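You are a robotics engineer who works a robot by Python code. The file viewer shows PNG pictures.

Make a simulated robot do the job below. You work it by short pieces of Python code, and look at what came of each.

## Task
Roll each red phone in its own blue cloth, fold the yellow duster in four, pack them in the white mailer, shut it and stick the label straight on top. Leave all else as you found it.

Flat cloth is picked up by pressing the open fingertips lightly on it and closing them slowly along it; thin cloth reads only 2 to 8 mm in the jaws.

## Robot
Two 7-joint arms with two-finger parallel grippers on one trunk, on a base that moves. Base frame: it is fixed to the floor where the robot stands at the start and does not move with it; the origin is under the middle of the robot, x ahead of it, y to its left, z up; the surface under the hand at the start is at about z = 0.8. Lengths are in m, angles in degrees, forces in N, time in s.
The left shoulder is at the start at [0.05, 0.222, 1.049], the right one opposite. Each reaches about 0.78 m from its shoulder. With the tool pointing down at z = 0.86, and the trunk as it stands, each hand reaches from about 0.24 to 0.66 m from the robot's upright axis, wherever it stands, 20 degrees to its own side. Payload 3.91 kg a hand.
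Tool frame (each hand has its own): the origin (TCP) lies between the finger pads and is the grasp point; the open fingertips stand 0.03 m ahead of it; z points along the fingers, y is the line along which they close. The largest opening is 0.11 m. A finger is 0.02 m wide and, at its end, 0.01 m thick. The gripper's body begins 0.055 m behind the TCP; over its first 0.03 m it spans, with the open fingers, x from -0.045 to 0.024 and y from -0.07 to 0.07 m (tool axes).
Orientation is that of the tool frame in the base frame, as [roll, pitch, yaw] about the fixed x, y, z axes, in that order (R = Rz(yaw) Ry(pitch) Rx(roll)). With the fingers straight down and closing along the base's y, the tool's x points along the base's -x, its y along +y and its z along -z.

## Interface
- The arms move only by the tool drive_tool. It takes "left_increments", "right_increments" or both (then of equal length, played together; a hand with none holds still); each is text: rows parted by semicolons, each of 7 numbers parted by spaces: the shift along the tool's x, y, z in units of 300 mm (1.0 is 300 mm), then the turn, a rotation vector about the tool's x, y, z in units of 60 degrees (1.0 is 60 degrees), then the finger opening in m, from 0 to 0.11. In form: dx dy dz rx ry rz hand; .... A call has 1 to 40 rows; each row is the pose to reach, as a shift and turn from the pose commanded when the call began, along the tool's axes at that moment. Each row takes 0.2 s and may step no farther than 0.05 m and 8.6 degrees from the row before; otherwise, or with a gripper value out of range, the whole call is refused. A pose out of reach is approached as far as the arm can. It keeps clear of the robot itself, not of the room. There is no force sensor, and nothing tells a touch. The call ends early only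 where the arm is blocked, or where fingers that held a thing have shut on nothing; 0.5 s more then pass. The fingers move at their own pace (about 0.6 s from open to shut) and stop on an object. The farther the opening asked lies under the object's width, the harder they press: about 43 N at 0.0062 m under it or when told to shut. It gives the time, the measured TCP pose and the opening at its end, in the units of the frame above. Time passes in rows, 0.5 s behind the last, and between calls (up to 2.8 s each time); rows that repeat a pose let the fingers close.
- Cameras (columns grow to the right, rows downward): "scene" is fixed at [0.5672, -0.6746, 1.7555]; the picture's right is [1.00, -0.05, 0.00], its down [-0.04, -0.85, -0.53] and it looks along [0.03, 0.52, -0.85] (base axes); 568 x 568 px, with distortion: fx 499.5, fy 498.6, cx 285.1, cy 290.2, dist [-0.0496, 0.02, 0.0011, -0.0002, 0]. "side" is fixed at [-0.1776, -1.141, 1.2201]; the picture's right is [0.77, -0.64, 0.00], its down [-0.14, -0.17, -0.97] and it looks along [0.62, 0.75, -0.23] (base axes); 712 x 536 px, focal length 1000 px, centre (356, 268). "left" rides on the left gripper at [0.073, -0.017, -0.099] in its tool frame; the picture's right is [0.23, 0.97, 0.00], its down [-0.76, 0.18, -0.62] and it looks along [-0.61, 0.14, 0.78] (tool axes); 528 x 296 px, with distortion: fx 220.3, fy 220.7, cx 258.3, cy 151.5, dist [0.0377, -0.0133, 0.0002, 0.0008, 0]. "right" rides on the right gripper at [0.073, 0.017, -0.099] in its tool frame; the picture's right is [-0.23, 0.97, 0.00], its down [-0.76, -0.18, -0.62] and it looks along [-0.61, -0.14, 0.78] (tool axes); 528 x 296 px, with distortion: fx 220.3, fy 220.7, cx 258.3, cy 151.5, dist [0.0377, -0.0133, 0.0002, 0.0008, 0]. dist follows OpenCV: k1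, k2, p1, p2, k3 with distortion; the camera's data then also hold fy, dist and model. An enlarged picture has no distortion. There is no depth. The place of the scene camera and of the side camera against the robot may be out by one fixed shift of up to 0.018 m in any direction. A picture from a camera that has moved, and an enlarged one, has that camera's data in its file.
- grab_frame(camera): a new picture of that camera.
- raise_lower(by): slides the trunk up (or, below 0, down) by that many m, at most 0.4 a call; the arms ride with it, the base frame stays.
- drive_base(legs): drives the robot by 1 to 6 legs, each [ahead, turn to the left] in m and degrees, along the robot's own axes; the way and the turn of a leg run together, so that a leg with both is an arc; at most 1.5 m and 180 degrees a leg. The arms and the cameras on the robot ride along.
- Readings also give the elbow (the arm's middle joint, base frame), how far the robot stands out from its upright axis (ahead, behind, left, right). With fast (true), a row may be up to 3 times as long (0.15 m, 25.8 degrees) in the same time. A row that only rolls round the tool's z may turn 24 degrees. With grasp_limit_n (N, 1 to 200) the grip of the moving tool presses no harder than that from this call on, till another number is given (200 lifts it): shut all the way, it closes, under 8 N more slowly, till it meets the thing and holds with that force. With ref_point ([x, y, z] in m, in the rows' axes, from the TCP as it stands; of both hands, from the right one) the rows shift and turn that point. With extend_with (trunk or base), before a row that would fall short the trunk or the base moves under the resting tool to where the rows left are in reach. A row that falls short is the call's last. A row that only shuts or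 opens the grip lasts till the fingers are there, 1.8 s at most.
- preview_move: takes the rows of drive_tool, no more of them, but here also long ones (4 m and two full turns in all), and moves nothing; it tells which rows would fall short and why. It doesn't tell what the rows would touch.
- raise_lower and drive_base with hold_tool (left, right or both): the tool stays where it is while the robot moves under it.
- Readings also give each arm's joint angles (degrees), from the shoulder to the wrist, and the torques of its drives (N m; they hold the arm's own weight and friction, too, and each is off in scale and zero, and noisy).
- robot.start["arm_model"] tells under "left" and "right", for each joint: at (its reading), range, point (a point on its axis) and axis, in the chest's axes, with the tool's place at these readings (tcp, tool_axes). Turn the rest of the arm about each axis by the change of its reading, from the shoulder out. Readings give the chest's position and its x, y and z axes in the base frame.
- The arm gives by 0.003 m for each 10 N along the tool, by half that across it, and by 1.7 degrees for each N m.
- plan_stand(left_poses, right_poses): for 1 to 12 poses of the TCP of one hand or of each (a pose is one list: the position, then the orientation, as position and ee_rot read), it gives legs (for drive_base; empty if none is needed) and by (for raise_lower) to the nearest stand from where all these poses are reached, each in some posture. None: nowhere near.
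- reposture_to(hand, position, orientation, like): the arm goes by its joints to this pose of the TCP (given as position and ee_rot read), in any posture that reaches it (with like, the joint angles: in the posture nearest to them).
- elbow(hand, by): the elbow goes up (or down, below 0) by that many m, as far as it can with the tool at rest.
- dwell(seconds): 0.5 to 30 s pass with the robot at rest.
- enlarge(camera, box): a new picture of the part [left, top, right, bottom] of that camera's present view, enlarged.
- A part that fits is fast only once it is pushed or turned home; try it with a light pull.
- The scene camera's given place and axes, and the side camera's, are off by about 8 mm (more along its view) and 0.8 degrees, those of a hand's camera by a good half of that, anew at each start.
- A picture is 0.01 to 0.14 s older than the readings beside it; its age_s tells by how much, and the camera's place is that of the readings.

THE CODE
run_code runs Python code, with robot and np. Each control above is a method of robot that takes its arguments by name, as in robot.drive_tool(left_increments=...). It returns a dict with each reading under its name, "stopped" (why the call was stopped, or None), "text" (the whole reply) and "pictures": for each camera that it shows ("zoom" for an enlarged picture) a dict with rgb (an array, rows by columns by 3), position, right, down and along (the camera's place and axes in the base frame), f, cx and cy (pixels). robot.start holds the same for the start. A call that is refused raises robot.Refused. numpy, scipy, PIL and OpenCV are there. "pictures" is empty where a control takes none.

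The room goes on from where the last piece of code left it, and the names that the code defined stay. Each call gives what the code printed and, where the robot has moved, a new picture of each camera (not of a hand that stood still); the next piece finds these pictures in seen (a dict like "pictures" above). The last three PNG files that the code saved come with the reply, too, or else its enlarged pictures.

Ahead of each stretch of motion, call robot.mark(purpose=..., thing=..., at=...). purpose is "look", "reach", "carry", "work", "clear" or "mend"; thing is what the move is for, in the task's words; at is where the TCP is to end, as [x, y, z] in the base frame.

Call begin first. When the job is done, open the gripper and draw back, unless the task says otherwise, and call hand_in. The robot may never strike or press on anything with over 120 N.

Request:
begin()

```text
The code runs in /workdir/runs/start0.
clock: 0.0
left_position: [0.4623, 0.173, 1.0271]
left_ee_rot: [180.0, -0.1, 180.0]
left_opening: 0.11
left_joint angles: [119.1, 36.5, -100.0, 88.2, -66.9, 98.4, -128.6]
left_joint torques: [12.31, -1.07, 5.93, -2.46, 0.12, 0.06, 0.06]
left_elbow: [0.271, 0.383, 1.168]
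right_position: [0.3543, -0.5542, 1.0306]
right_ee_rot: [-179.9, 0.1, -180.0]
right_opening: 0.11
right_joint angles: [120.3, 5.5, 91.0, 77.5, 59.7, 92.6, 96.5]
right_joint torques: [11.24, -4.42, -5.63, -4.18, -0.29, 0.22, 0.18]
right_elbow: [0.304, -0.271, 1.197]
trunk travel left (down, up): [-0.291, 0.192]
robot x, y, heading: [0.0017, -0.0013, 0.3]
stands out: [0.51, 0.29, 0.45, 0.62]
chest position: [0.0, 0.0, 1.0487]
chest axes: [[1.0, 0.0, 0.0], [0.0, 1.0, 0.0], [0.0, 0.0, 1.0]]
at 0 s; pictures: scene, right, left, side
```

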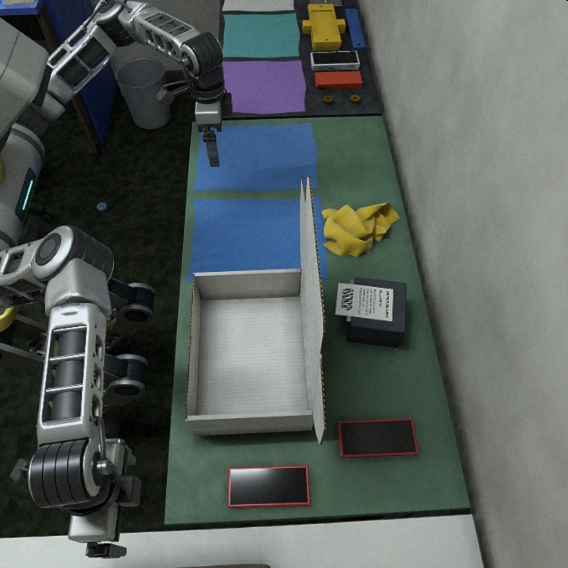

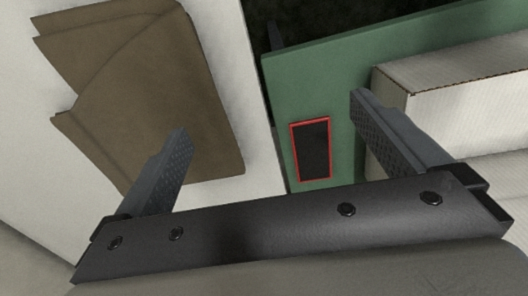

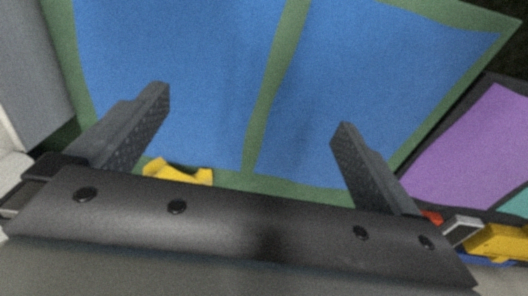

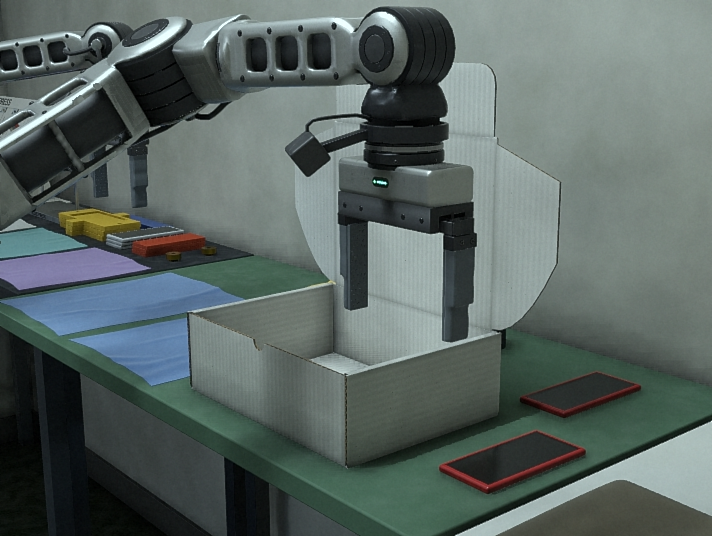

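```python
import numpy as np, cv2
from PIL import Image
print(robot.start.keys())
print(robot.start['text'])
print(robot.start['arm_model'])
for k,v in robot.start['pictures'].items():
    print(k,{a:b for a,b in v.items() if a!='rgb'})
def zoom(cam,box,name):
    r=robot.enlarge(camera=cam,box=box)
    p=r['pictures']['zoom']
    Image.fromarray(p['rgb']).save(name)
    print(name,p['rgb'].shape,{a:b for a,b in p.items() if a!='rgb'})
    return p
z1=zoom('scene',[160,90,440,310],'z1.png')
z2=zoom('scene',[160,240,440,540],'z2.png')
z3=zoom('side',[150,40,600,500],'z3.png')
```

```text
dict_keys(['stopped', 'text', 'clock', 'left_position', 'left_ee_rot', 'left_opening', 'left_joint angles', 'left_joint torques', 'left_elbow', 'right_position', 'right_ee_rot', 'right_opening', 'right_joint angles', 'right_joint torques', 'right_elbow', 'trunk travel left (down, up)', 'robot x, y, heading', 'stands out', 'chest position', 'chest axes', 'pictures', 'arm_model'])
clock: 0.0
left_position: [0.4623, 0.173, 1.0271]
left_ee_rot: [180.0, -0.1, 180.0]
left_opening: 0.11
left_joint angles: [119.1, 36.5, -100.0, 88.2, -66.9, 98.4, -128.6]
left_joint torques: [12.31, -1.07, 5.93, -2.46, 0.12, 0.06, 0.06]
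left_elbow: [0.271, 0.383, 1.168]
right_position: [0.3543, -0.5542, 1.0306]
right_ee_rot: [-179.9, 0.1, -180.0]
right_opening: 0.11
right_joint angles: [120.3, 5.5, 91.0, 77.5, 59.7, 92.6, 96.5]
right_joint torques: [11.24, -4.42, -5.63, -4.18, -0.29, 0.22, 0.18]
right_elbow: [0.304, -0.271, 1.197]
trunk travel left (down, up): [-0.291, 0.192]
robot x, y, heading: [0.0017, -0.0013, 0.3]
stands out: [0.51, 0.29, 0.45, 0.62]
chest position: [0.0, 0.0, 1.0487]
chest axes: [[1.0, 0.0, 0.0], [0.0, 1.0, 0.0], [0.0, 0.0, 1.0]]
{'left': {'at': [119.08, 36.48, -100.01, 88.21, -66.9, 98.35, -128.6], 'range': [[-66.0, 170.0], [-23.0, 147.0], [-147.0, 147.0], [2.0, 144.0], [-164.0, 164.0], [-115.0, 115.0], [-172.0, 172.0]], 'point': [[0.05, 0.1578, 0.0], [0.05, 0.2222, 0.0], [0.1127, 0.2753, 0.0349], [0.2711, 0.3833, 0.119], [0.3417, 0.3245, 0.14], [0.4627, 0.1731, 0.1684], [0.4626, 0.1731, 0.1134]], 'axis': [[0.0, -1.0, 0.0], [-0.486, 0.0, 0.8739], [-0.7027, -0.5945, -0.3908], [0.3883, 0.1398, -0.9109], [-0.6178, 0.7729, -0.1448], [0.7813, 0.6242, -0.0019], [0.0018, 0.0009, 1.0]], 'slides': [False, False, False, False, False, False, False], 'tcp': [0.4623, 0.173, -0.0216], 'tool_axes': [[-1.0, -0.0005, 0.0018], [-0.0005, 1.0, -0.0009], [-0.0018, -0.0009, -1.0]]}, 'right': {'at': [120.35, 5.51, 91.02, 77.51, 59.71, 92.6, 96.5], 'range': [[-66.0, 170.0], [-23.0, 147.0], [-147.0, 147.0], [2.0, 144.0], [-164.0, 164.0], [-115.0, 115.0], [-172.0, 172.0]], 'point': [[0.05, -0.1578, 0.0], [0.05, -0.2222, 0.0], [0.1267, -0.2308, 0.0449], [0.3042, -0.2707, 0.1484], [0.3317, -0.3597, 0.1628], [0.354, -0.5541, 0.1719], [0.3541, -0.5541, 0.1169]], 'axis': [[0.0, -1.0, 0.0], [0.5052, 0.0, -0.863], [0.859, -0.0959, 0.5029], [0.5066, 0.0177, -0.862], [0.1137, -0.9924, 0.0465], [0.9935, 0.1139, 0.0012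], [0.0013, -0.0009, -1.0]], 'slides': [False, False, False, False, False, False, False], 'tcp': [0.3542, -0.5543, -0.0181], 'tool_axes': [[-1.0, -0.0007, -0.0013], [-0.0007, 1.0, -0.0009], [0.0013, -0.0009, -1.0]]}}
scene {'position': array([ 0.5672, -0.6746,  1.7555]), 'right': array([ 0.9988, -0.0491,  0.    ]), 'down': array([-0.0417, -0.8498, -0.5255]), 'along': array([ 0.0258,  0.5248, -0.8508]), 'f': 499.5, 'cx': 285.1, 'cy': 290.2, 'fy': 498.6, 'dist': array([-0.0496,  0.02  ,  0.0011, -0.0002,  0.    ]), 'model': 'radial', 'age_s': 0.065}
right {'position': array([ 0.281 , -0.5371,  1.1299]), 'right': array([ 2.267e-01,  9.740e-01, -1.000e-04]), 'down': array([ 0.7607, -0.1769,  0.6245]), 'along': array([ 0.6082, -0.1417, -0.781 ]), 'f': 220.3, 'cx': 258.3, 'cy': 151.5, 'fy': 220.7, 'dist': array([ 0.0377, -0.0133,  0.0002,  0.0008,  0.    ]), 'model': 'radial', 'age_s': 0.027}
left {'position': array([0.3899, 0.1559, 1.1259]), 'right': array([-2.274e-01,  9.738e-01, -1.000e-04]), 'down': array([0.7624, 0.1781, 0.622 ]), 'along': array([ 0.6057,  0.1413, -0.783 ]), 'f': 220.3, 'cx': 258.3, 'cy': 151.5, 'fy': 220.7, 'dist': array([ 0.0377, -0.0133,  0.0002,  0.0008,  0.    ]), 'model': 'radial', 'age_s': 0.042}
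side {'position': array([-0.1776, -1.141 ,  1.2201]), 'right': array([ 0.7725, -0.635 ,  0.    ]), 'down': array([-0.1432, -0.1742, -0.9742]), 'along': array([ 0.6186,  0.7526, -0.2255]), 'f': 1000.2, 'cx': 356.0, 'cy': 268.0, 'age_s': 0.126}
z1.png (568, 568, 3) {'position': array([ 0.5672, -0.6746,  1.7555]), 'right': array([ 0.9988, -0.0491,  0.    ]), 'down': array([-0.0417, -0.8498, -0.5255]), 'along': array([ 0.0258,  0.5248, -0.8508]), 'f': 1001.0, 'cx': 253.3, 'cy': 467.7, 'age_s': 0.065}
z2.png (568, 568, 3) {'position': array([ 0.5672, -0.6746,  1.7555]), 'right': array([ 0.9988, -0.0491,  0.    ]), 'down': array([-0.0417, -0.8498, -0.5255]), 'along': array([ 0.0258,  0.5248, -0.8508]), 'f': 932.5, 'cx': 255.4, 'cy': 94.4, 'age_s': 0.065}
z3.png (536, 712, 3) {'position': array([-0.1776, -1.141 ,  1.2201]), 'right': array([ 0.7725, -0.635 ,  0.    ]), 'down': array([-0.1432, -0.1742, -0.9742]), 'along': array([ 0.6186,  0.7526, -0.2255]), 'f': 1165.4, 'cx': 333.9, 'cy': 265.7, 'age_s': 0.126}
at 0 s; pictures: z1.png, z2.png, z3.png
```

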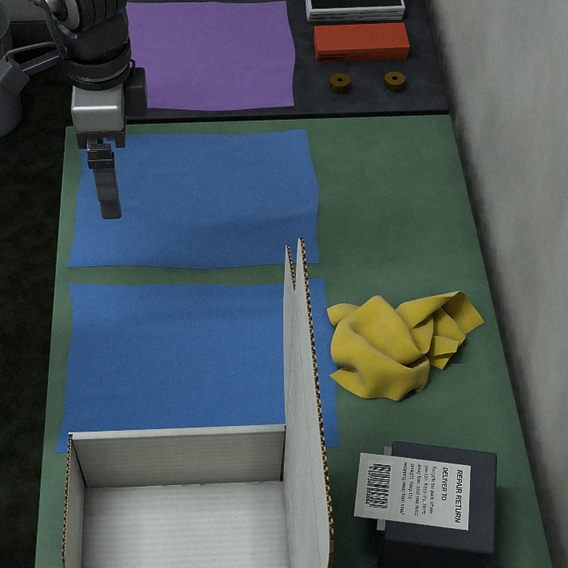

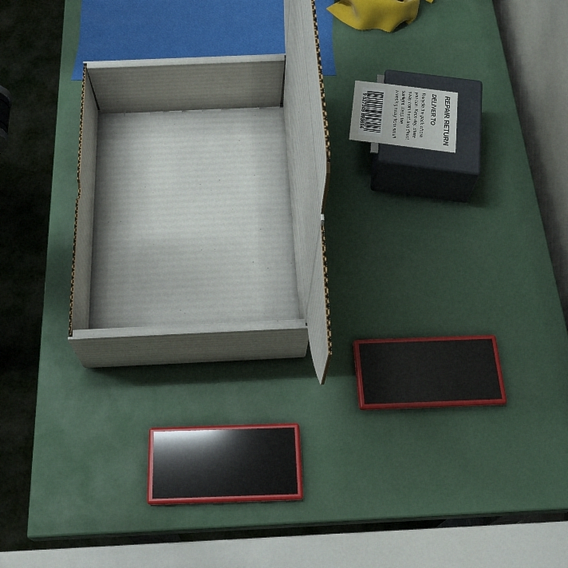

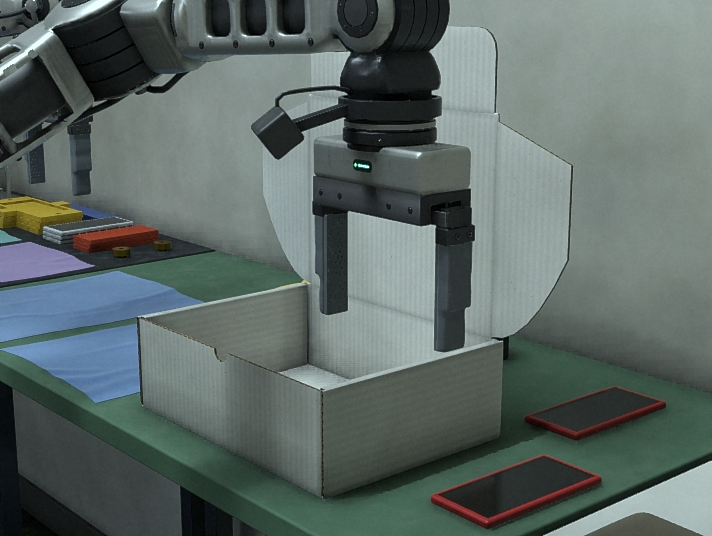

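```python
z4=zoom('scene',[320,260,420,360],'z4.png')
z5=zoom('scene',[310,180,410,280],'z5.png')
z6=zoom('side',[270,40,590,360],'z6.png')
```

```text
z4.png (568, 568, 3) {'position': array([ 0.5672, -0.6746,  1.7555]), 'right': array([ 0.9988, -0.0491,  0.    ]), 'down': array([-0.0417, -0.8498, -0.5255]), 'along': array([ 0.0258,  0.5248, -0.8508]), 'f': 2820.1, 'cx': -197.1, 'cy': 171.5, 'age_s': 0.065}
z5.png (568, 568, 3) {'position': array([ 0.5672, -0.6746,  1.7555]), 'right': array([ 0.9988, -0.0491,  0.    ]), 'down': array([-0.0417, -0.8498, -0.5255]), 'along': array([ 0.0258,  0.5248, -0.8508]), 'f': 2813.1, 'cx': -140.1, 'cy': 625.6, 'age_s': 0.065}
z6.png (536, 712, 3) {'position': array([-0.1776, -1.141 ,  1.2201]), 'right': array([ 0.7725, -0.635 ,  0.    ]), 'down': array([-0.1432, -0.1742, -0.9742]), 'along': array([ 0.6186,  0.7526, -0.2255]), 'f': 1675.3, 'cx': 232.1, 'cy': 381.9, 'age_s': 0.126}
at 0 s; pictures: z4.png, z5.png, z6.png
```

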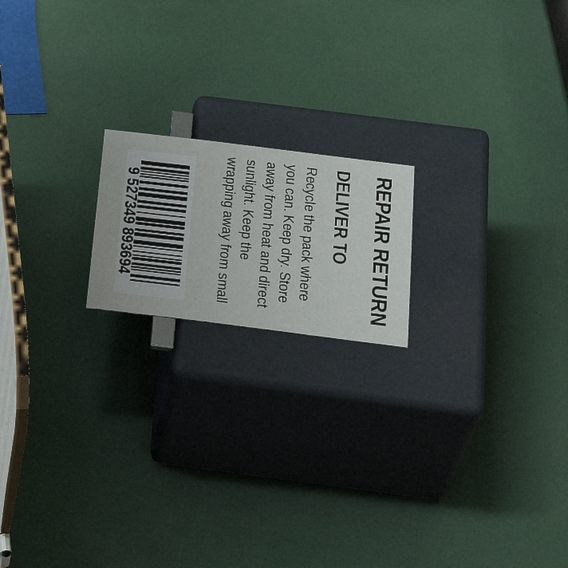

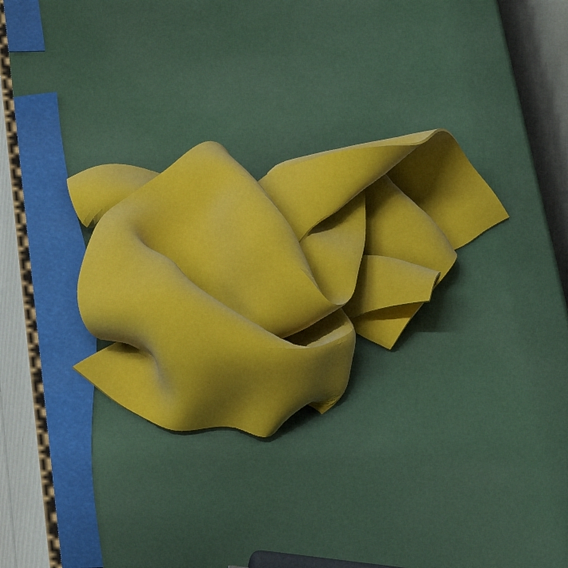

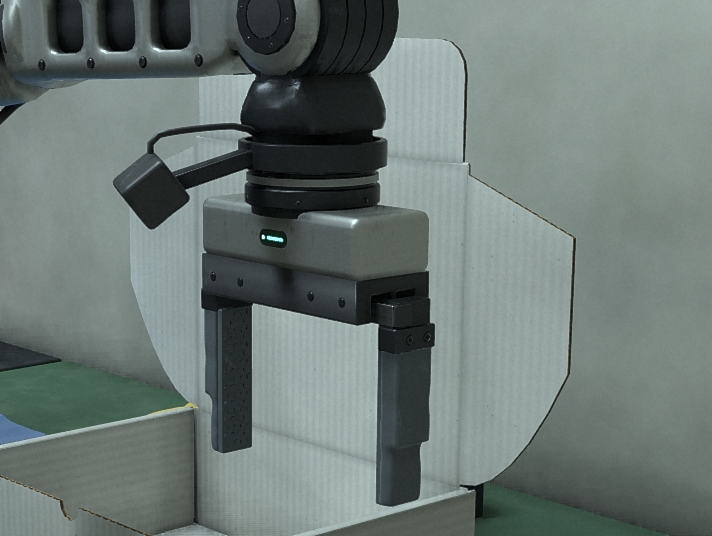

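```python
z7=zoom('side',[170,260,400,480],'z7.png')
z8=zoom('side',[0,200,260,400],'z8.png')
z9=zoom('scene',[175,255,345,450],'z9.png')
```

```text
z7.png (536, 712, 3) {'position': array([-0.1776, -1.141 ,  1.2201]), 'right': array([ 0.7725, -0.635 ,  0.    ]), 'down': array([-0.1432, -0.1742, -0.9742]), 'along': array([ 0.6186,  0.7526, -0.2255]), 'f': 2436.8, 'cx': 529.0, 'cy': 19.5, 'age_s': 0.126}
z8.png (536, 712, 3) {'position': array([-0.1776, -1.141 ,  1.2201]), 'right': array([ 0.7725, -0.635 ,  0.    ]), 'down': array([-0.1432, -0.1742, -0.9742]), 'along': array([ 0.6186,  0.7526, -0.2255]), 'f': 2680.5, 'cx': 954.1, 'cy': 182.2, 'age_s': 0.126}
z9.png (568, 568, 3) {'position': array([ 0.5672, -0.6746,  1.7555]), 'right': array([ 0.9988, -0.0491,  0.    ]), 'down': array([-0.0417, -0.8498, -0.5255]), 'along': array([ 0.0258,  0.5248, -0.8508]), 'f': 1445.0, 'cx': 357.1, 'cy': 102.2, 'age_s': 0.065}
at 0 s; pictures: z7.png, z8.png, z9.png
```

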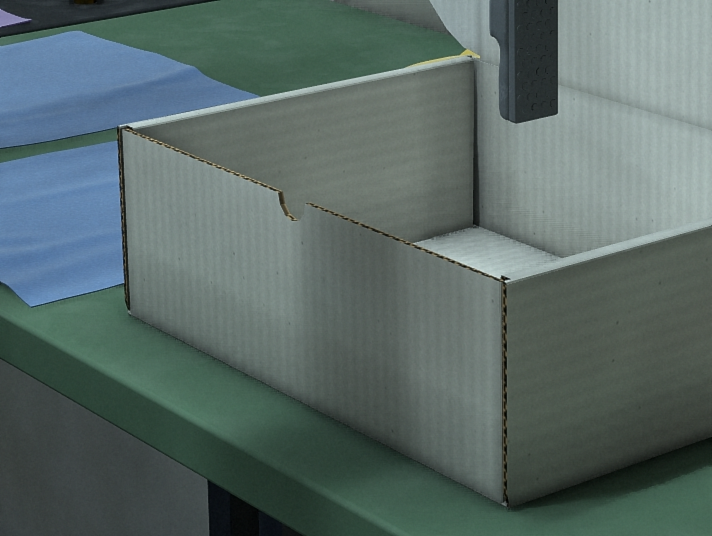

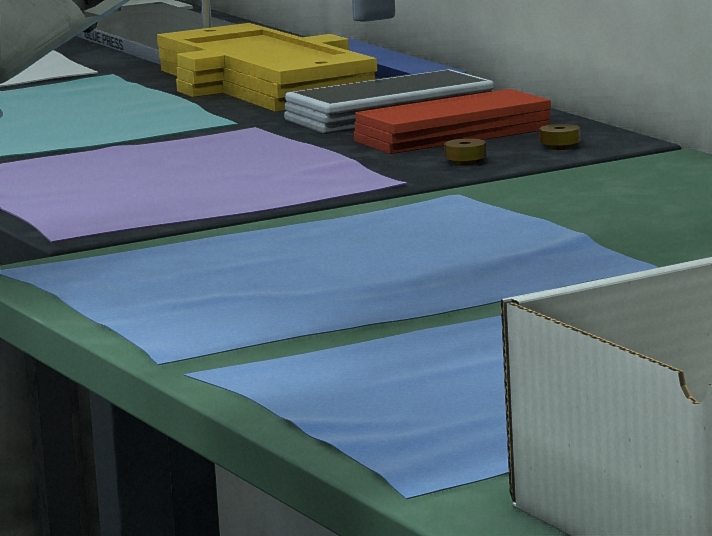

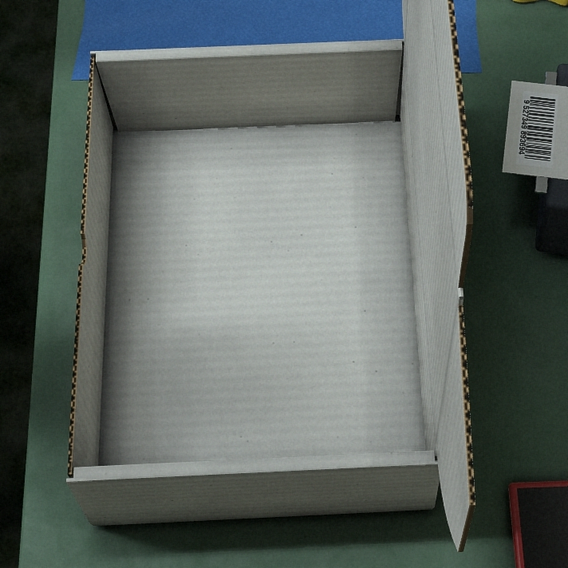

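```python
from scipy.spatial.transform import Rotation as Rot, Slerp
def Kof(p):
    return np.array([[p['f'],0,p['cx']],[0,p.get('fy',p['f']),p['cy']],[0,0,1.]])
def ray(p,u,v):
    d=p.get('dist',None)
    if d is not None:
        x,y=cv2.undistortPoints(np.array([[[u,v]]],float),Kof(p),np.array(d,float))[0,0]
    else:
        x,y=(u-p['cx'])/p['f'],(v-p['cy'])/p.get('fy',p['f'])
    r=x*np.array(p['right'])+y*np.array(p['down'])+np.array(p['along'])
    return np.array(p['position'],float),r/np.linalg.norm(r)
def onz(p,u,v,z):
    o,r=ray(p,u,v); return o+r*(z-o[2])/r[2]
def onplane(p,u,v,pt,n):
    o,r=ray(p,u,v); return o+r*np.dot(np.array(pt)-o,n)/np.dot(r,n)
def tri(*obs):
    A=np.zeros((3,3));b=np.zeros(3);rs=[]
    for p,u,v in obs:
        o,r=ray(p,u,v);M=np.eye(3)-np.outer(r,r);A+=M;b+=M@o;rs.append((o,M))
    X=np.linalg.solve(A,b)
    return X,[round(float(np.linalg.norm(M@(X-o))),4) for o,M in rs]
def proj(p,X):
    X=np.atleast_2d(np.array(X,float))-np.array(p['position'])
    c=np.stack([X@np.array(p['right']),X@np.array(p['down']),X@np.array(p['along'])],1)
    d=p.get('dist',None)
    uv,_=cv2.projectPoints(c,np.zeros(3),np.zeros(3),Kof(p),np.zeros(5) if d is None else np.array(d,float))
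    return uv[:,0,:]
np.set_printoptions(precision=4,suppress=True,linewidth=160)
S0=robot.start['pictures']
print('box front right top',tri((z9,67,480),(z7,505,281)))
print('box front left top',tri((z9,91,51),(z7,120,126)))
print('box front right bottom',tri((z9,91,525),(z7,507,505)))
print('box back left top',tri((z9,403,42),(z7,473,56)))
print('box back left inner bottom',tri((z9,400,121),(z7,476,226)))
print('box back right top',tri((z9,436,460),(z3,502,341)))
print('box back right bottom',tri((z9,436,508),(z3,500,437)))
print('notch',tri((z9,83,255),(z7,295,205)))
for a,b in [((149,429),(431,497)),((149,504),(488,523)),((302,500),(601,479)),((299,424),(544,455)),((354,340),(525,417)),((359,408),(577,434)),((507,404),(665,403)),((496,336),(615,387))]:
    print('phone',tri((z2,*a),(z3,*b)))
print('cloth A near-left', tri((z1,68,267),(z8,157,363)))
print('cloth B left', tri((z1,70,283),(z8,185,374)))
print('cloth B right', tri((z1,56,451),(z8,408,497)))
print('cloth A far-left', tri((z1,306,129),(z8,459,195)))
print('nuts',tri((z1,340,79),(z8,465,143)),tri((z1,395,77),(z8,560,128)))
print('finger R', onz(z6,400,505,1.0006), proj(z6,[[0.3543,-0.5542-0.06,1.0006],[0.3543,-0.5542+0.06,1.0006]]))
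print('finger L', proj(z1,[[0.4623,0.173-0.06,0.9971],[0.4623,0.173+0.06,0.9971]]),proj(z3,[[0.4623,0.173-0.06,0.9971],[0.4623,0.173+0.06,0.9971]]))
```

```text
box front right top (array([ 0.4087, -0.4059,  0.8951]), [0.0043, 0.0043])
box front left top (array([ 0.4094, -0.096 ,  0.8947]), [0.0054, 0.0054])
box front right bottom (array([ 0.4082, -0.4066,  0.7978]), [0.0049, 0.0049])
box back left top (array([ 0.6318, -0.0999,  0.8961]), [0.005, 0.005])
box back left inner bottom (array([ 0.6307, -0.1056,  0.7979]), [0.0034, 0.0034])
box back right top (array([ 0.6314, -0.4055,  0.8961]), [0.0048, 0.0048])
box back right bottom (array([ 0.6353, -0.4052,  0.7961]), [0.0036, 0.0036])
notch (array([ 0.4097, -0.2537,  0.8904]), [0.0039, 0.0039])
phone (array([ 0.4754, -0.4712,  0.8014]), [0.0045, 0.0045])
phone (array([ 0.4755, -0.5389,  0.8018]), [0.0036, 0.0036])
phone (array([ 0.6196, -0.5418,  0.8012]), [0.0027, 0.0027])
phone (array([ 0.6222, -0.4729,  0.8017]), [0.0032, 0.0032])
phone (array([ 0.6856, -0.3926,  0.8015]), [0.0039, 0.0039])
phone (array([ 0.683 , -0.4616,  0.8043]), [0.0038, 0.0038])
phone (array([ 0.8296, -0.4626,  0.8025]), [0.0015, 0.0015])
phone (array([ 0.8321, -0.3947,  0.8019]), [0.0027, 0.0027])
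cloth A near-left (array([0.3768, 0.2284, 0.7946]), [0.0048, 0.0048])
cloth B left (array([0.3807, 0.2012, 0.7941]), [0.0051, 0.0051])
cloth B right (array([ 0.3775, -0.054 ,  0.7954]), [0.0058, 0.0058])
cloth A far-left (array([0.7021, 0.4758, 0.795 ]), [0.0047, 0.0047])
nuts (array([0.7577, 0.5647, 0.8092]), [0.0043, 0.0043]) (array([0.8383, 0.5651, 0.8094]), [0.0042, 0.0042])
finger R [ 0.3289 -0.6414  1.0006] [[397.1975 481.1215]
 [232.4383 430.2944]]
finger L [[117.3094 215.155 ]
 [119.6925 138.1351]] [[ 80.7052 187.8603]
 [ 36.1593 176.1513]]
at 0 s; pictures: none, as the robot has not moved
```

```python
f1=zoom('scene',[180,110,250,180],'f1.png')
f2=zoom('side',[330,250,490,370],'f2.png')
f3=zoom('side',[70,130,190,220],'f3.png')
```

```text
f1.png (568, 568, 3) {'position': array([ 0.5672, -0.6746,  1.7555]), 'right': array([ 0.9988, -0.0491,  0.    ]), 'down': array([-0.0417, -0.8498, -0.5255]), 'along': array([ 0.0258,  0.5248, -0.8508]), 'f': 3970.1, 'cx': 845.2, 'cy': 1448.3, 'age_s': 0.065}
f2.png (536, 712, 3) {'position': array([-0.1776, -1.141 ,  1.2201]), 'right': array([ 0.7725, -0.635 ,  0.    ]), 'down': array([-0.1432, -0.1742, -0.9742]), 'along': array([ 0.6186,  0.7526, -0.2255]), 'f': 4450.8, 'cx': 115.7, 'cy': 81.1, 'age_s': 0.126}
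f3.png (536, 712, 3) {'position': array([-0.1776, -1.141 ,  1.2201]), 'right': array([ 0.7725, -0.635 ,  0.    ]), 'down': array([-0.1432, -0.1742, -0.9742]), 'along': array([ 0.6186,  0.7526, -0.2255]), 'f': 5934.5, 'cx': 1696.9, 'cy': 819.8, 'age_s': 0.126}
at 0 s; pictures: f1.png, f2.png, f3.png
```

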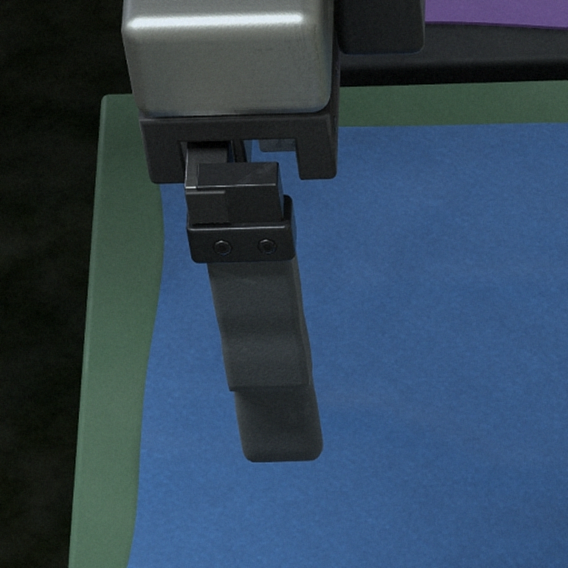

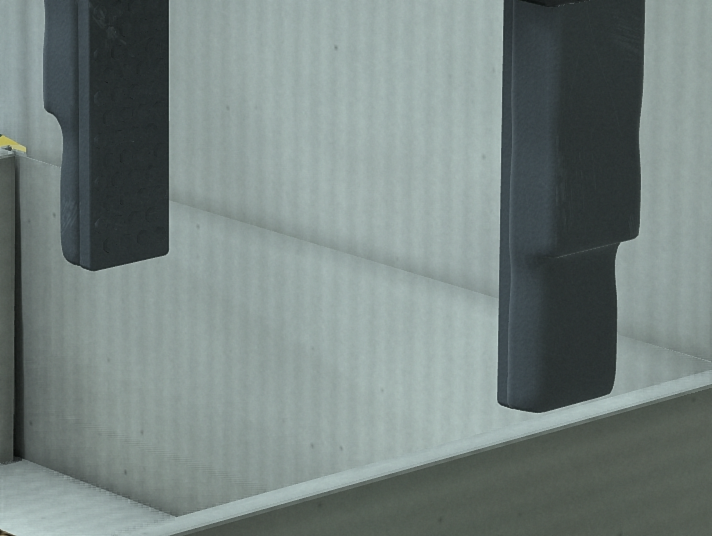

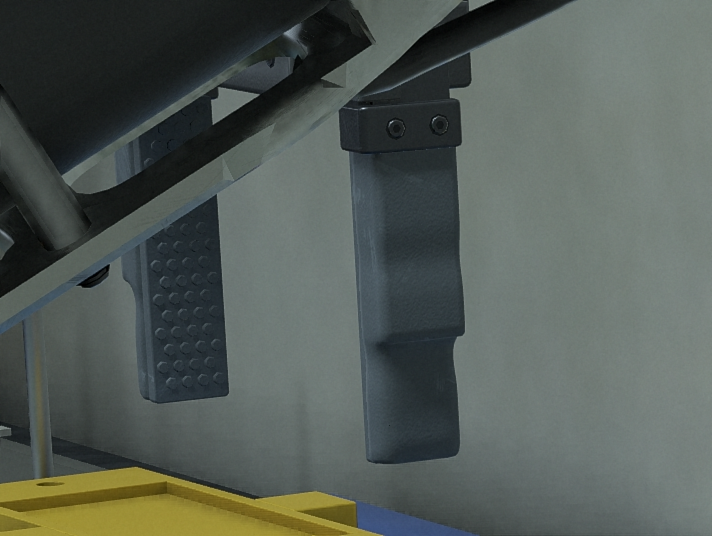

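```python
f4=zoom('right',[240,20,440,200],'f4.png')
f5=zoom('left',[0,0,528,296],'f5.png')
f6=zoom('scene',[0,400,168,568],'f6.png')
```

```text
f4.png (296, 528, 3) {'position': array([ 0.281 , -0.5371,  1.1299]), 'right': array([ 0.2267,  0.974 , -0.0001]), 'down': array([ 0.7607, -0.1769,  0.6245]), 'along': array([ 0.6082, -0.1417, -0.781 ]), 'f': 366.5, 'cx': 131.2, 'cy': 215.8, 'age_s': 0.027}
f5.png (296, 528, 3) {'position': array([0.3899, 0.1559, 1.1259]), 'right': array([-0.2274,  0.9738, -0.0001]), 'down': array([0.7624, 0.1781, 0.622 ]), 'along': array([ 0.6057,  0.1413, -0.783 ]), 'f': 223.9, 'cx': 258.9, 'cy': 151.5, 'age_s': 0.042}
f6.png (568, 568, 3) {'position': array([ 0.5672, -0.6746,  1.7555]), 'right': array([ 0.9988, -0.0491,  0.    ]), 'down': array([-0.0417, -0.8498, -0.5255]), 'along': array([ 0.0258,  0.5248, -0.8508]), 'f': 1629.8, 'cx': 951.5, 'cy': -360.1, 'age_s': 0.065}
at 0 s; pictures: f4.png, f5.png, f6.png
```

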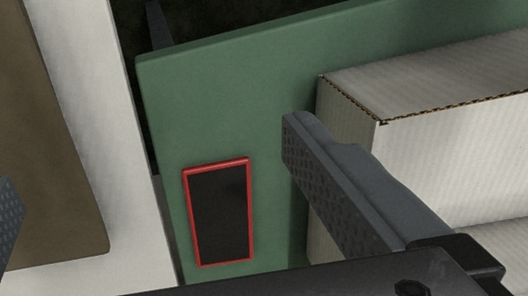

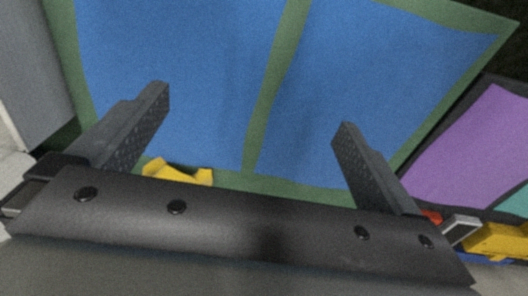

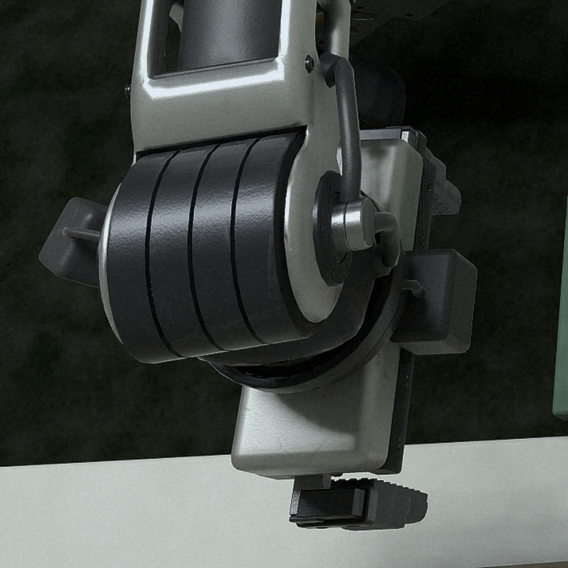

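```python
g1=zoom('right',[130,70,400,200],'g1.png')
g2=zoom('left',[120,60,390,200],'g2.png')
g3=zoom('right',[250,100,380,200],'g3.png')
def Rof(e): return Rot.from_euler('xyz',e,degrees=True).as_matrix()
st0=robot.start
for h,g in (('right',g1),('left',g2)):
    P=np.array(st0[h+'_position']);R=Rof(st0[h+'_ee_rot'])
    pts=[P+R@np.array([sx*0.01,sy*0.055,0.03]) for sy in (1,-1) for sx in (1,-1)]
    print(h,proj(g,pts))
```

```text
g1.png (296, 528, 3) {'position': array([ 0.281 , -0.5371,  1.1299]), 'right': array([ 0.2267,  0.974 , -0.0001]), 'down': array([ 0.7607, -0.1769,  0.6245]), 'along': array([ 0.6082, -0.1417, -0.781 ]), 'f': 436.2, 'cx': 251.5, 'cy': 180.4, 'age_s': 0.027}
g2.png (296, 528, 3) {'position': array([0.3899, 0.1559, 1.1259]), 'right': array([-0.2274,  0.9738, -0.0001]), 'down': array([0.7624, 0.1781, 0.622 ]), 'along': array([ 0.6057,  0.1413, -0.783 ]), 'f': 436.0, 'cx': 270.6, 'cy': 189.9, 'age_s': 0.042}
g3.png (296, 528, 3) {'position': array([ 0.281 , -0.5371,  1.1299]), 'right': array([ 0.2267,  0.974 , -0.0001]), 'down': array([ 0.7607, -0.1769,  0.6245]), 'along': array([ 0.6082, -0.1417, -0.781 ]), 'f': 654.8, 'cx': 97.5, 'cy': 152.3, 'age_s': 0.027}
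right [[417.9947  52.6281]
 [417.7011 108.6246]
 [ 88.5874 122.8634]
 [113.0289 168.2499]]
left [[434.8336 132.0908]
 [410.1214 177.704 ]
 [103.4844  61.2425]
 [103.8013 117.6488]]
at 0 s; pictures: g1.png, g2.png, g3.png
```

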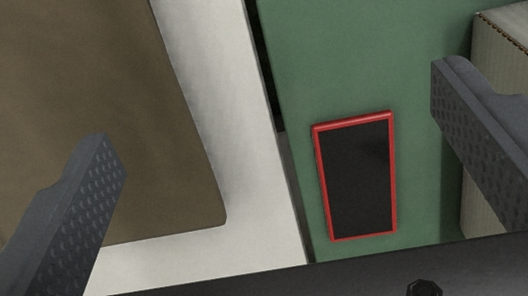

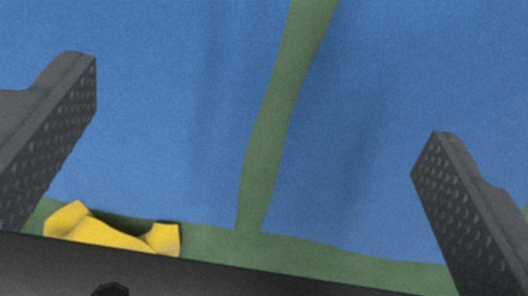

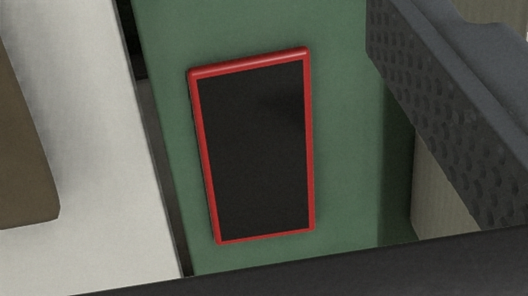

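```python
from scipy.optimize import least_squares
CAMS=['scene','side','left','right']
CAL={c:np.zeros(6) for c in CAMS}
def corr(p,cam,cal=None):
    c=(CAL if cal is None else cal)[cam]
    A=np.stack([p['right'],p['down'],p['along']],1).astype(float)
    q=dict(p); q['position']=np.array(p['position'])+A@c[:3]
    B=A@Rot.from_rotvec(c[3:]).as_matrix()
    q['right'],q['down'],q['along']=B[:,0],B[:,1],B[:,2]
    return q
def tp(st,h,v): return np.array(st[h+'_position'])+Rof(st[h+'_ee_rot'])@np.array(v)
KN=[] # (cam,pic,uv,X,sigma_px)
def kn(cam,p,uv,X,s): KN.append((cam,{a:b for a,b in p.items() if a!='rgb'},np.array(uv,float),np.array(X),s))
T=0.0295
kn('side',f2,(92,270),tp(st0,'right',[.01,.055,T]),5);kn('side',f2,(168,255),tp(st0,'right',[-.01,.055,T]),5)
kn('side',f2,(499,406),tp(st0,'right',[.01,-.055,T]),5);kn('side',f2,(615,396),tp(st0,'right',[-.01,-.064,T]),7)
kn('side',f3,(156,403),tp(st0,'left',[.01,.055,T]),5);kn('side',f3,(229,396),tp(st0,'left',[-.01,.055,T]),5)
kn('side',f3,(367,461),tp(st0,'left',[.01,-.055,T]),5);kn('side',f3,(460,457),tp(st0,'left',[-.01,-.064,T]),7)
kn('scene',f1,(244,462),tp(st0,'left',[.01,-.064,T]),5);kn('scene',f1,(323,460),tp(st0,'left',[-.01,-.064,T]),5)
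kn('scene',f6,(428,494),tp(st0,'right',[-.01,-.055,T]),3)
for uv,v in zip([(431,60),(430,114),(104,131),(127,174)],[(.01,.055),(-.01,.055),(.01,-.055),(-.01,-.055)]): kn('right',g1,uv,tp(st0,'right',[*v,T]),2.5)
for uv,v in zip([(435,130),(410,175),(96,56),(96,111)],[(.01,.055),(-.01,.055),(.01,-.055),(-.01,-.055)]): kn('left',g2,uv,tp(st0,'left',[*v,T]),2.5)
UN={} # name -> (list of obs, height above table or None)
def un(name,h,*obs): UN[name]=([(c,{a:b for a,b in p.items() if a!='rgb'},np.array(uv,float),s) for c,p,uv,s in obs],h)
un('bFRt',None,('scene',z9,(68,480),2),('side',z7,(505,281),3),('right',f4,(381,123),1.5))
un('bFLt',None,('scene',z9,(91,51),2),('side',z7,(120,126),3))
un('bFRb',0.001,('scene',z9,(91,525),3),('side',z7,(507,505),3),('right',f4,(319,75),1.5))
un('bBLt',None,('scene',z9,(403,42),2),('side',z7,(473,56),3))
un('bBRt',None,('scene',z9,(436,460),3),('side',z3,(502,341),2))
un('bBRb',0.001,('scene',z9,(436,508),3),('side',z3,(500,437),2))
un('p1a',None,('scene',z2,(154,433),1.5),('side',z3,(439,495),2),('right',g3,(303,59),2))
un('p1b',None,('scene',z2,(154,499),1.5),('side',z3,(489,517),2),('right',g3,(196,80),2))
un('p1c',None,('scene',z2,(297,495),1.5),('side',z3,(593,478),2),('right',g3,(222,241),2))
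un('p1d',None,('scene',z2,(294,429),1.5),('side',z3,(543,457),2),('right',g3,(308,227),2))
un('cA1',0.001,('scene',z1,(68,267),1.5),('side',z8,(157,363),3))
un('cB1',0.001,('scene',z1,(70,283),1.5),('side',z8,(185,374),3))
un('cB2',0.001,('scene',z1,(56,451),1.5),('side',z8,(408,497),3))
un('cA3',0.001,('scene',z1,(306,129),1.5),('side',z8,(459,195),3))
un('cA2',0.001,('scene',z1,(319,262),2),('left',g2,(260,231),2))
un('cB3',0.001,('scene',z5,(58,93),4),('left',g2,(235,229),2))
un('cA0',0.001,('side',z8,(0,270),5),('left',f5,(513,34),1.5))
un('tFL',0.0,('scene',f1,(103,95),6),('left',f5,(527,17),3))
un('tFR',0.0,('scene',z2,(28,538),2),('right',f4,(137,60),2))
un('nut1',None,('scene',z1,(340,79),1.5),('side',z8,(465,143),2))
un('nut2',None,('scene',z1,(395,77),1.5),('side',z8,(560,128),2))
def bundle():
    global CAL,ZT,PTS
    names=list(UN)
    X0=[tri(*[(corr(p,c),*uv) for c,p,uv,s in UN[n][0]])[0] for n in names]
    def unpack(x):
        cal={c:x[6*i:6*i+6] for i,c in enumerate(CAMS)}
        return cal,x[24],x[25:28],x[28:].reshape(-1,3)
    def res(x):
        cal,zt,sh,X=unpack(x);r=[]
        for c,p,uv,P,s in KN: r+=list((proj(corr(p,c,cal),P)[0]-uv)/s)
        for n,P in zip(names,X):
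            for c,p,uv,s in UN[n][0]: r+=list((proj(corr(p,c,cal),P)[0]-uv)/s)
            if UN[n][1] is not None: r.append((P[2]-zt-UN[n][1])/0.001)
        for c in CAMS:
            if c in('scene','side'):
                A=np.stack([S0[c]['right'],S0[c]['down'],S0[c]['along']],1)
                r+=list((cal[c][:3]-A.T@sh)/np.array([.005,.005,.009]))+list(cal[c][3:]/np.radians(.6))
            else: r+=list(cal[c][:3]/.003)+list(cal[c][3:]/np.radians(.4))
        r+=list(sh/0.008)
        return np.array(r)
    x0=np.concatenate([np.concatenate([CAL[c] for c in CAMS]),[0.8],np.zeros(3),np.ravel(X0)])
    s=least_squares(res,x0,loss='soft_l1',x_scale=0.01)
    CAL,ZT,sh,X=unpack(s.x);PTS=dict(zip(names,X))
    cov=np.linalg.inv(s.jac.T@s.jac)
    print('rms',np.sqrt(np.mean(s.fun**2)),'max',np.abs(s.fun).max(),'ZT',ZT,'+-',np.sqrt(cov[24,24]),'shift',sh)
    for c in CAMS: print(c,CAL[c][:3],np.degrees(CAL[c][3:]))
bundle()
for n,P in PTS.items(): print(n,P)
```

```text
rms 0.47016933799937083 max 3.022203002023571 ZT 0.8015383153362967 +- 0.0013873456519570729 shift [0.0074 0.0025 0.0052]
scene [ 0.0098 -0.0044  0.0022] [-0.1335 -0.177  -0.2745]
side [ 0.0034 -0.0108  0.0047] [-0.0745 -0.2311  0.0763]
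left [ 0.0016 -0.0002  0.0027] [-0.5462 -0.1823 -0.0834]
right [-0.0045 -0.0012 -0.0017] [ 0.1974 -0.0545  0.0822]
bFRt [ 0.4158 -0.4032  0.9018]
bFLt [ 0.4137 -0.0955  0.9015]
bFRb [ 0.4154 -0.404   0.8031]
bBLt [ 0.6351 -0.0985  0.9031]
bBRt [ 0.637  -0.4018  0.9031]
bBRb [ 0.6411 -0.4013  0.8026]
p1a [ 0.4872 -0.4717  0.8098]
p1b [ 0.4873 -0.5316  0.8105]
p1c [ 0.6223 -0.5327  0.8094]
p1d [ 0.6231 -0.4732  0.8094]
cA1 [0.3791 0.2257 0.8024]
cB1 [0.3831 0.1983 0.8023]
cB2 [ 0.3817 -0.0541  0.8025]
cA3 [0.7012 0.4723 0.8025]
cA2 [0.6999 0.218  0.8027]
cB3 [0.7037 0.1921 0.8025]
cA0 [0.3798 0.4901 0.8025]
tFL [0.3618 0.4933 0.8015]
tFR [ 0.3687 -0.5577  0.8013]
nut1 [0.7559 0.5605 0.8167]
nut2 [0.8359 0.561  0.8169]
at 0 s; pictures: none, as the robot has not moved
```

```python
ZT=0.801
def Z(cam,box,name=None):
    p=robot.enlarge(camera=cam,box=[int(b) for b in box])['pictures']['zoom']
    if name: Image.fromarray(p['rgb']).save(name)
    return corr(p,cam)
def G(cam):
    r=robot.grab_frame(camera=cam); return corr(r['pictures'][cam],cam)
def zoom_at(cam,X,rad,name=None):
    p=G(cam); uv=proj(p,X)[0]; d=np.dot(np.array(X)-p['position'],p['along']); r=rad*p['f']/d
    H,W=p['rgb'].shape[:2]
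    rx=r*W/min(W,H); ry=r*H/min(W,H)
    b=[max(0,uv[0]-rx),max(0,uv[1]-ry),min(W,uv[0]+rx),min(H,uv[1]+ry)]
    return Z(cam,b,name)
def ortho(p,xr,yr,z,name,res=None,step=0.05,marks=()):
    # picture: right = +x, up = +y
    if res is None: res=max(xr[1]-xr[0],yr[1]-yr[0])/800
    xs=np.arange(xr[0],xr[1],res);ys=np.arange(yr[1],yr[0],-res)
    Xg,Yg=np.meshgrid(xs,ys);P=np.stack([Xg.ravel(),Yg.ravel(),np.full(Xg.size,z)],1)
    uv=proj(p,P).astype(np.float32)
    uv[(P-p['position'])@p['along']<0.02]=-1
    im=cv2.remap(p['rgb'],uv[:,0].reshape(Xg.shape),uv[:,1].reshape(Xg.shape),cv2.INTER_CUBIC)
    ov=im.copy()
    for x in np.arange(np.ceil(xr[0]/step)*step,xr[1],step):
        c=int(round((x-xr[0])/res));cv2.line(ov,(c,0),(c,im.shape[0]),(255,255,255),1);cv2.putText(im,'%.2f'%x,(c+2,12),0,0.4,(255,80,255),1)
    for y in np.arange(np.ceil(yr[0]/step)*step,yr[1],step):
        c=int(round((yr[1]-y)/res));cv2.line(ov,(0,c),(im.shape[1],c),(255,255,255),1);cv2.putText(im,'%.2f'%y,(2,c-2),0,0.4,(255,80,255),1)
    im=cv2.addWeighted(im,0.8,ov,0.2,0)
    for m in marks: cv2.drawMarker(im,(int((m[0]-xr[0])/res),int((yr[1]-m[1])/res)),(255,0,0),cv2.MARKER_CROSS,10,1)
    if name: Image.fromarray(im).save(name)
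    return im
p=G('scene')
ortho(p,(0.2,1.0),(-0.65,0.65),ZT,'o1.png',res=0.00125)
sc=p
print('wheels',onz(p,128,372,0.05),onz(p,135,300,0.05),onz(p,155,303,0.05))
z4c=corr(z4,'scene');z2c=corr(z2,'scene');z3c=corr(z3,'side');z6c=corr(z6,'side');z1c=corr(z1,'scene');z5c=corr(z5,'scene');z9c=corr(z9,'scene')
print('printer base',onz(z4c,151,460,ZT),onz(z4c,440,498,ZT))
for h in (0.06,0.07,0.08,0.09,0.1):
    print(h,onz(z4c,174,380,ZT+h),onz(z4c,484,418,ZT+h),onz(z4c,195,96,ZT+h),onz(z4c,489,131,ZT+h))
print('phones')
for uv in [(149,429),(149,504),(302,500),(299,424),(354,340),(359,408),(507,404),(496,336)]: print(onz(z2c,*uv,ZT+0.006))
s2=Z('side',[470,300,560,370],'s2.png')
s3=Z('scene',[0,150,200,450],'s3.png')
```

```text
wheels [0.0329 0.0505 0.05  ] [0.0241 0.3573 0.05  ] [0.1054 0.34   0.05  ]
printer base [ 0.7272 -0.2162  0.801 ] [ 0.8326 -0.2363  0.801 ]
0.06 [ 0.7293 -0.2137  0.861 ] [ 0.8371 -0.2335  0.861 ] [ 0.7508 -0.0938  0.861 ] [ 0.8594 -0.1142  0.861 ]
0.07 [ 0.7276 -0.2188  0.871 ] [ 0.8342 -0.2384  0.871 ] [ 0.7489 -0.1002  0.871 ] [ 0.8562 -0.1204  0.871 ]
0.08 [ 0.7259 -0.2239  0.881 ] [ 0.8313 -0.2432  0.881 ] [ 0.747  -0.1066  0.881 ] [ 0.8531 -0.1266  0.881 ]
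0.09 [ 0.7242 -0.229   0.891 ] [ 0.8284 -0.2481  0.891 ] [ 0.745  -0.1131  0.891 ] [ 0.8499 -0.1328  0.891 ]
0.1 [ 0.7225 -0.2341  0.901 ] [ 0.8255 -0.253   0.901 ] [ 0.7431 -0.1195  0.901 ] [ 0.8468 -0.1391  0.901 ]
phones
[ 0.4818 -0.4671  0.807 ]
[ 0.4829 -0.5351  0.807 ]
[ 0.6269 -0.5379  0.807 ]
[ 0.6288 -0.4688  0.807 ]
[ 0.6909 -0.3882  0.807 ]
[ 0.6891 -0.4561  0.807 ]
[ 0.8362 -0.4587  0.807 ]
[ 0.8375 -0.3904  0.807 ]
at 0 s; pictures: o1.png, s2.png, s3.png
```

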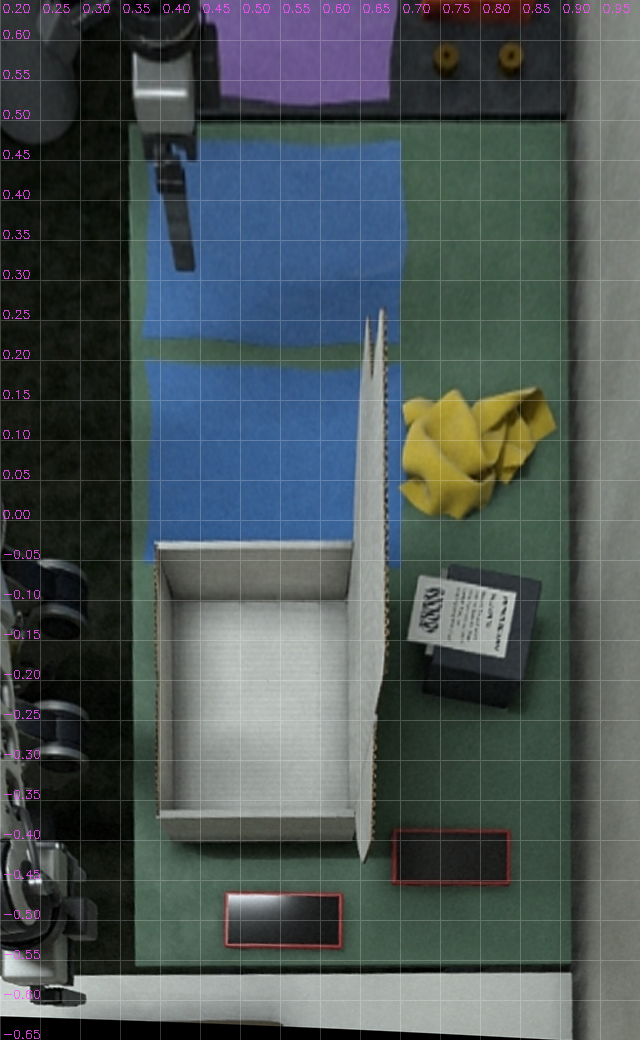

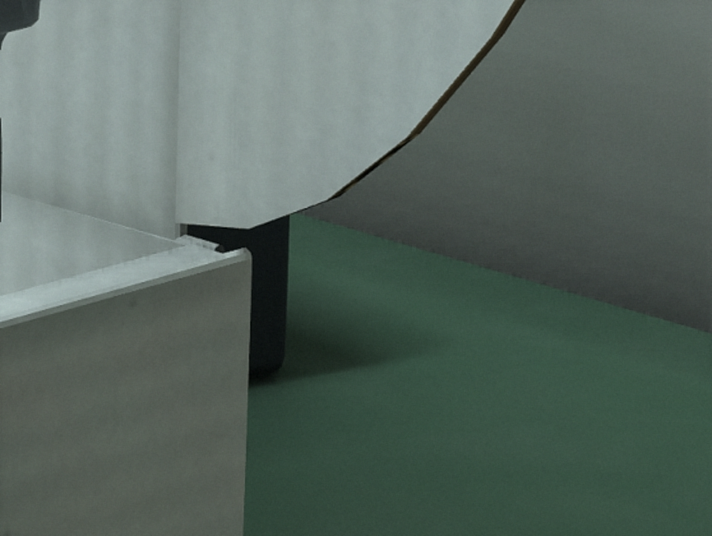

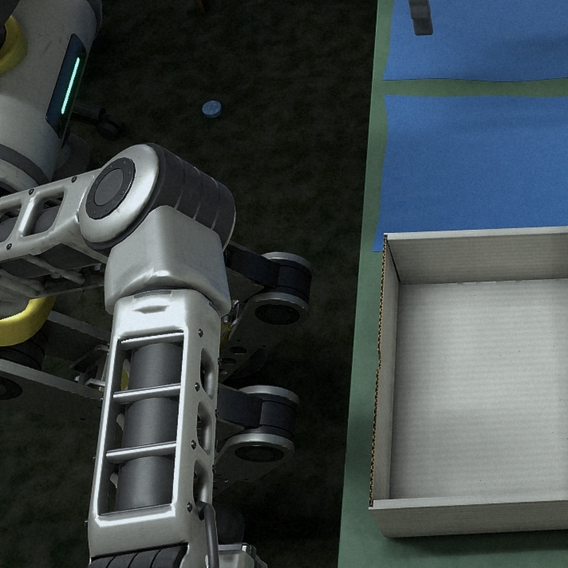

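```python
s4=Z('side',[0,300,420,536],'s4.png')
im=np.array(Image.open('s4.png')).astype(float); Image.fromarray((255*(im/255)**0.5).astype(np.uint8)).save('s4.png')
s5=Z('scene',[0,0,300,300],'s5.png')
im=np.array(Image.open('s5.png')).astype(float); Image.fromarray((255*(im/255)**0.55).astype(np.uint8)).save('s5.png')
s6=Z('scene',[280,165,360,455],'s6.png')
sd=G('side')
for uv in [(225,480),(268,500),(35,380),(80,400)]:
    print(uv,[onplane(sd,*uv,[x,0,0],np.array([1.,0,0])) for x in (0.39,0.45,0.6,0.85)])
for n,uv in dict(tucktopR=(445,39),tuckR=(466,62),tuckbaseR=(465,163),flapbaseTop=(470,176),flapTipTop=(576,238),flapTipBot=(570,375),c1=(528,446),c2=(503,474),hinge=(462,487),Ltip=(130,200),Ltip2=(131,282),Lh=(197,407),Ltop=(199,138)).items():
    print(n,onplane(z6c,*uv,[0.64,0,0],np.array([1.,0,0])))
```

```text
(225, 480) [array([ 0.39  , -0.2086,  0.7272]), array([ 0.45  , -0.1091,  0.6735]), array([0.6   , 0.1395, 0.539 ]), array([0.85  , 0.5539, 0.315 ])]
(268, 500) [array([ 0.39  , -0.2971,  0.7356]), array([ 0.45  , -0.2071,  0.6828]), array([0.6   , 0.0179, 0.5506]), array([0.85  , 0.3928, 0.3303])]
(35, 380) [array([0.39  , 0.3633, 0.6935]), array([0.45  , 0.5239, 0.6361]), array([0.6   , 0.9256, 0.4926]), array([0.85  , 1.5951, 0.2535])]
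(80, 400) [array([0.39  , 0.191 , 0.7096]), array([0.45  , 0.3332, 0.6539]), array([0.6   , 0.6888, 0.5148]), array([0.85  , 1.2814, 0.2829])]
tucktopR [ 0.64   -0.3634  1.1993]
tuckR [ 0.64   -0.3825  1.1852]
tuckbaseR [ 0.64   -0.3842  1.1205]
flapbaseTop [ 0.64   -0.3889  1.1124]
flapTipTop [ 0.64   -0.4783  1.0817]
flapTipBot [ 0.64   -0.4784  0.9953]
c1 [ 0.64   -0.4466  0.9425]
c2 [ 0.64   -0.4262  0.919 ]
hinge [ 0.64   -0.3901  0.9017]
Ltip [ 0.64   -0.0099  1.0617]
Ltip2 [ 0.64   -0.0094  0.9929]
Lh [ 0.64   -0.0982  0.9019]
Ltop [ 0.64   -0.1032  1.1187]
at 0 s; pictures: s4.png, s5.png, s6.png
```

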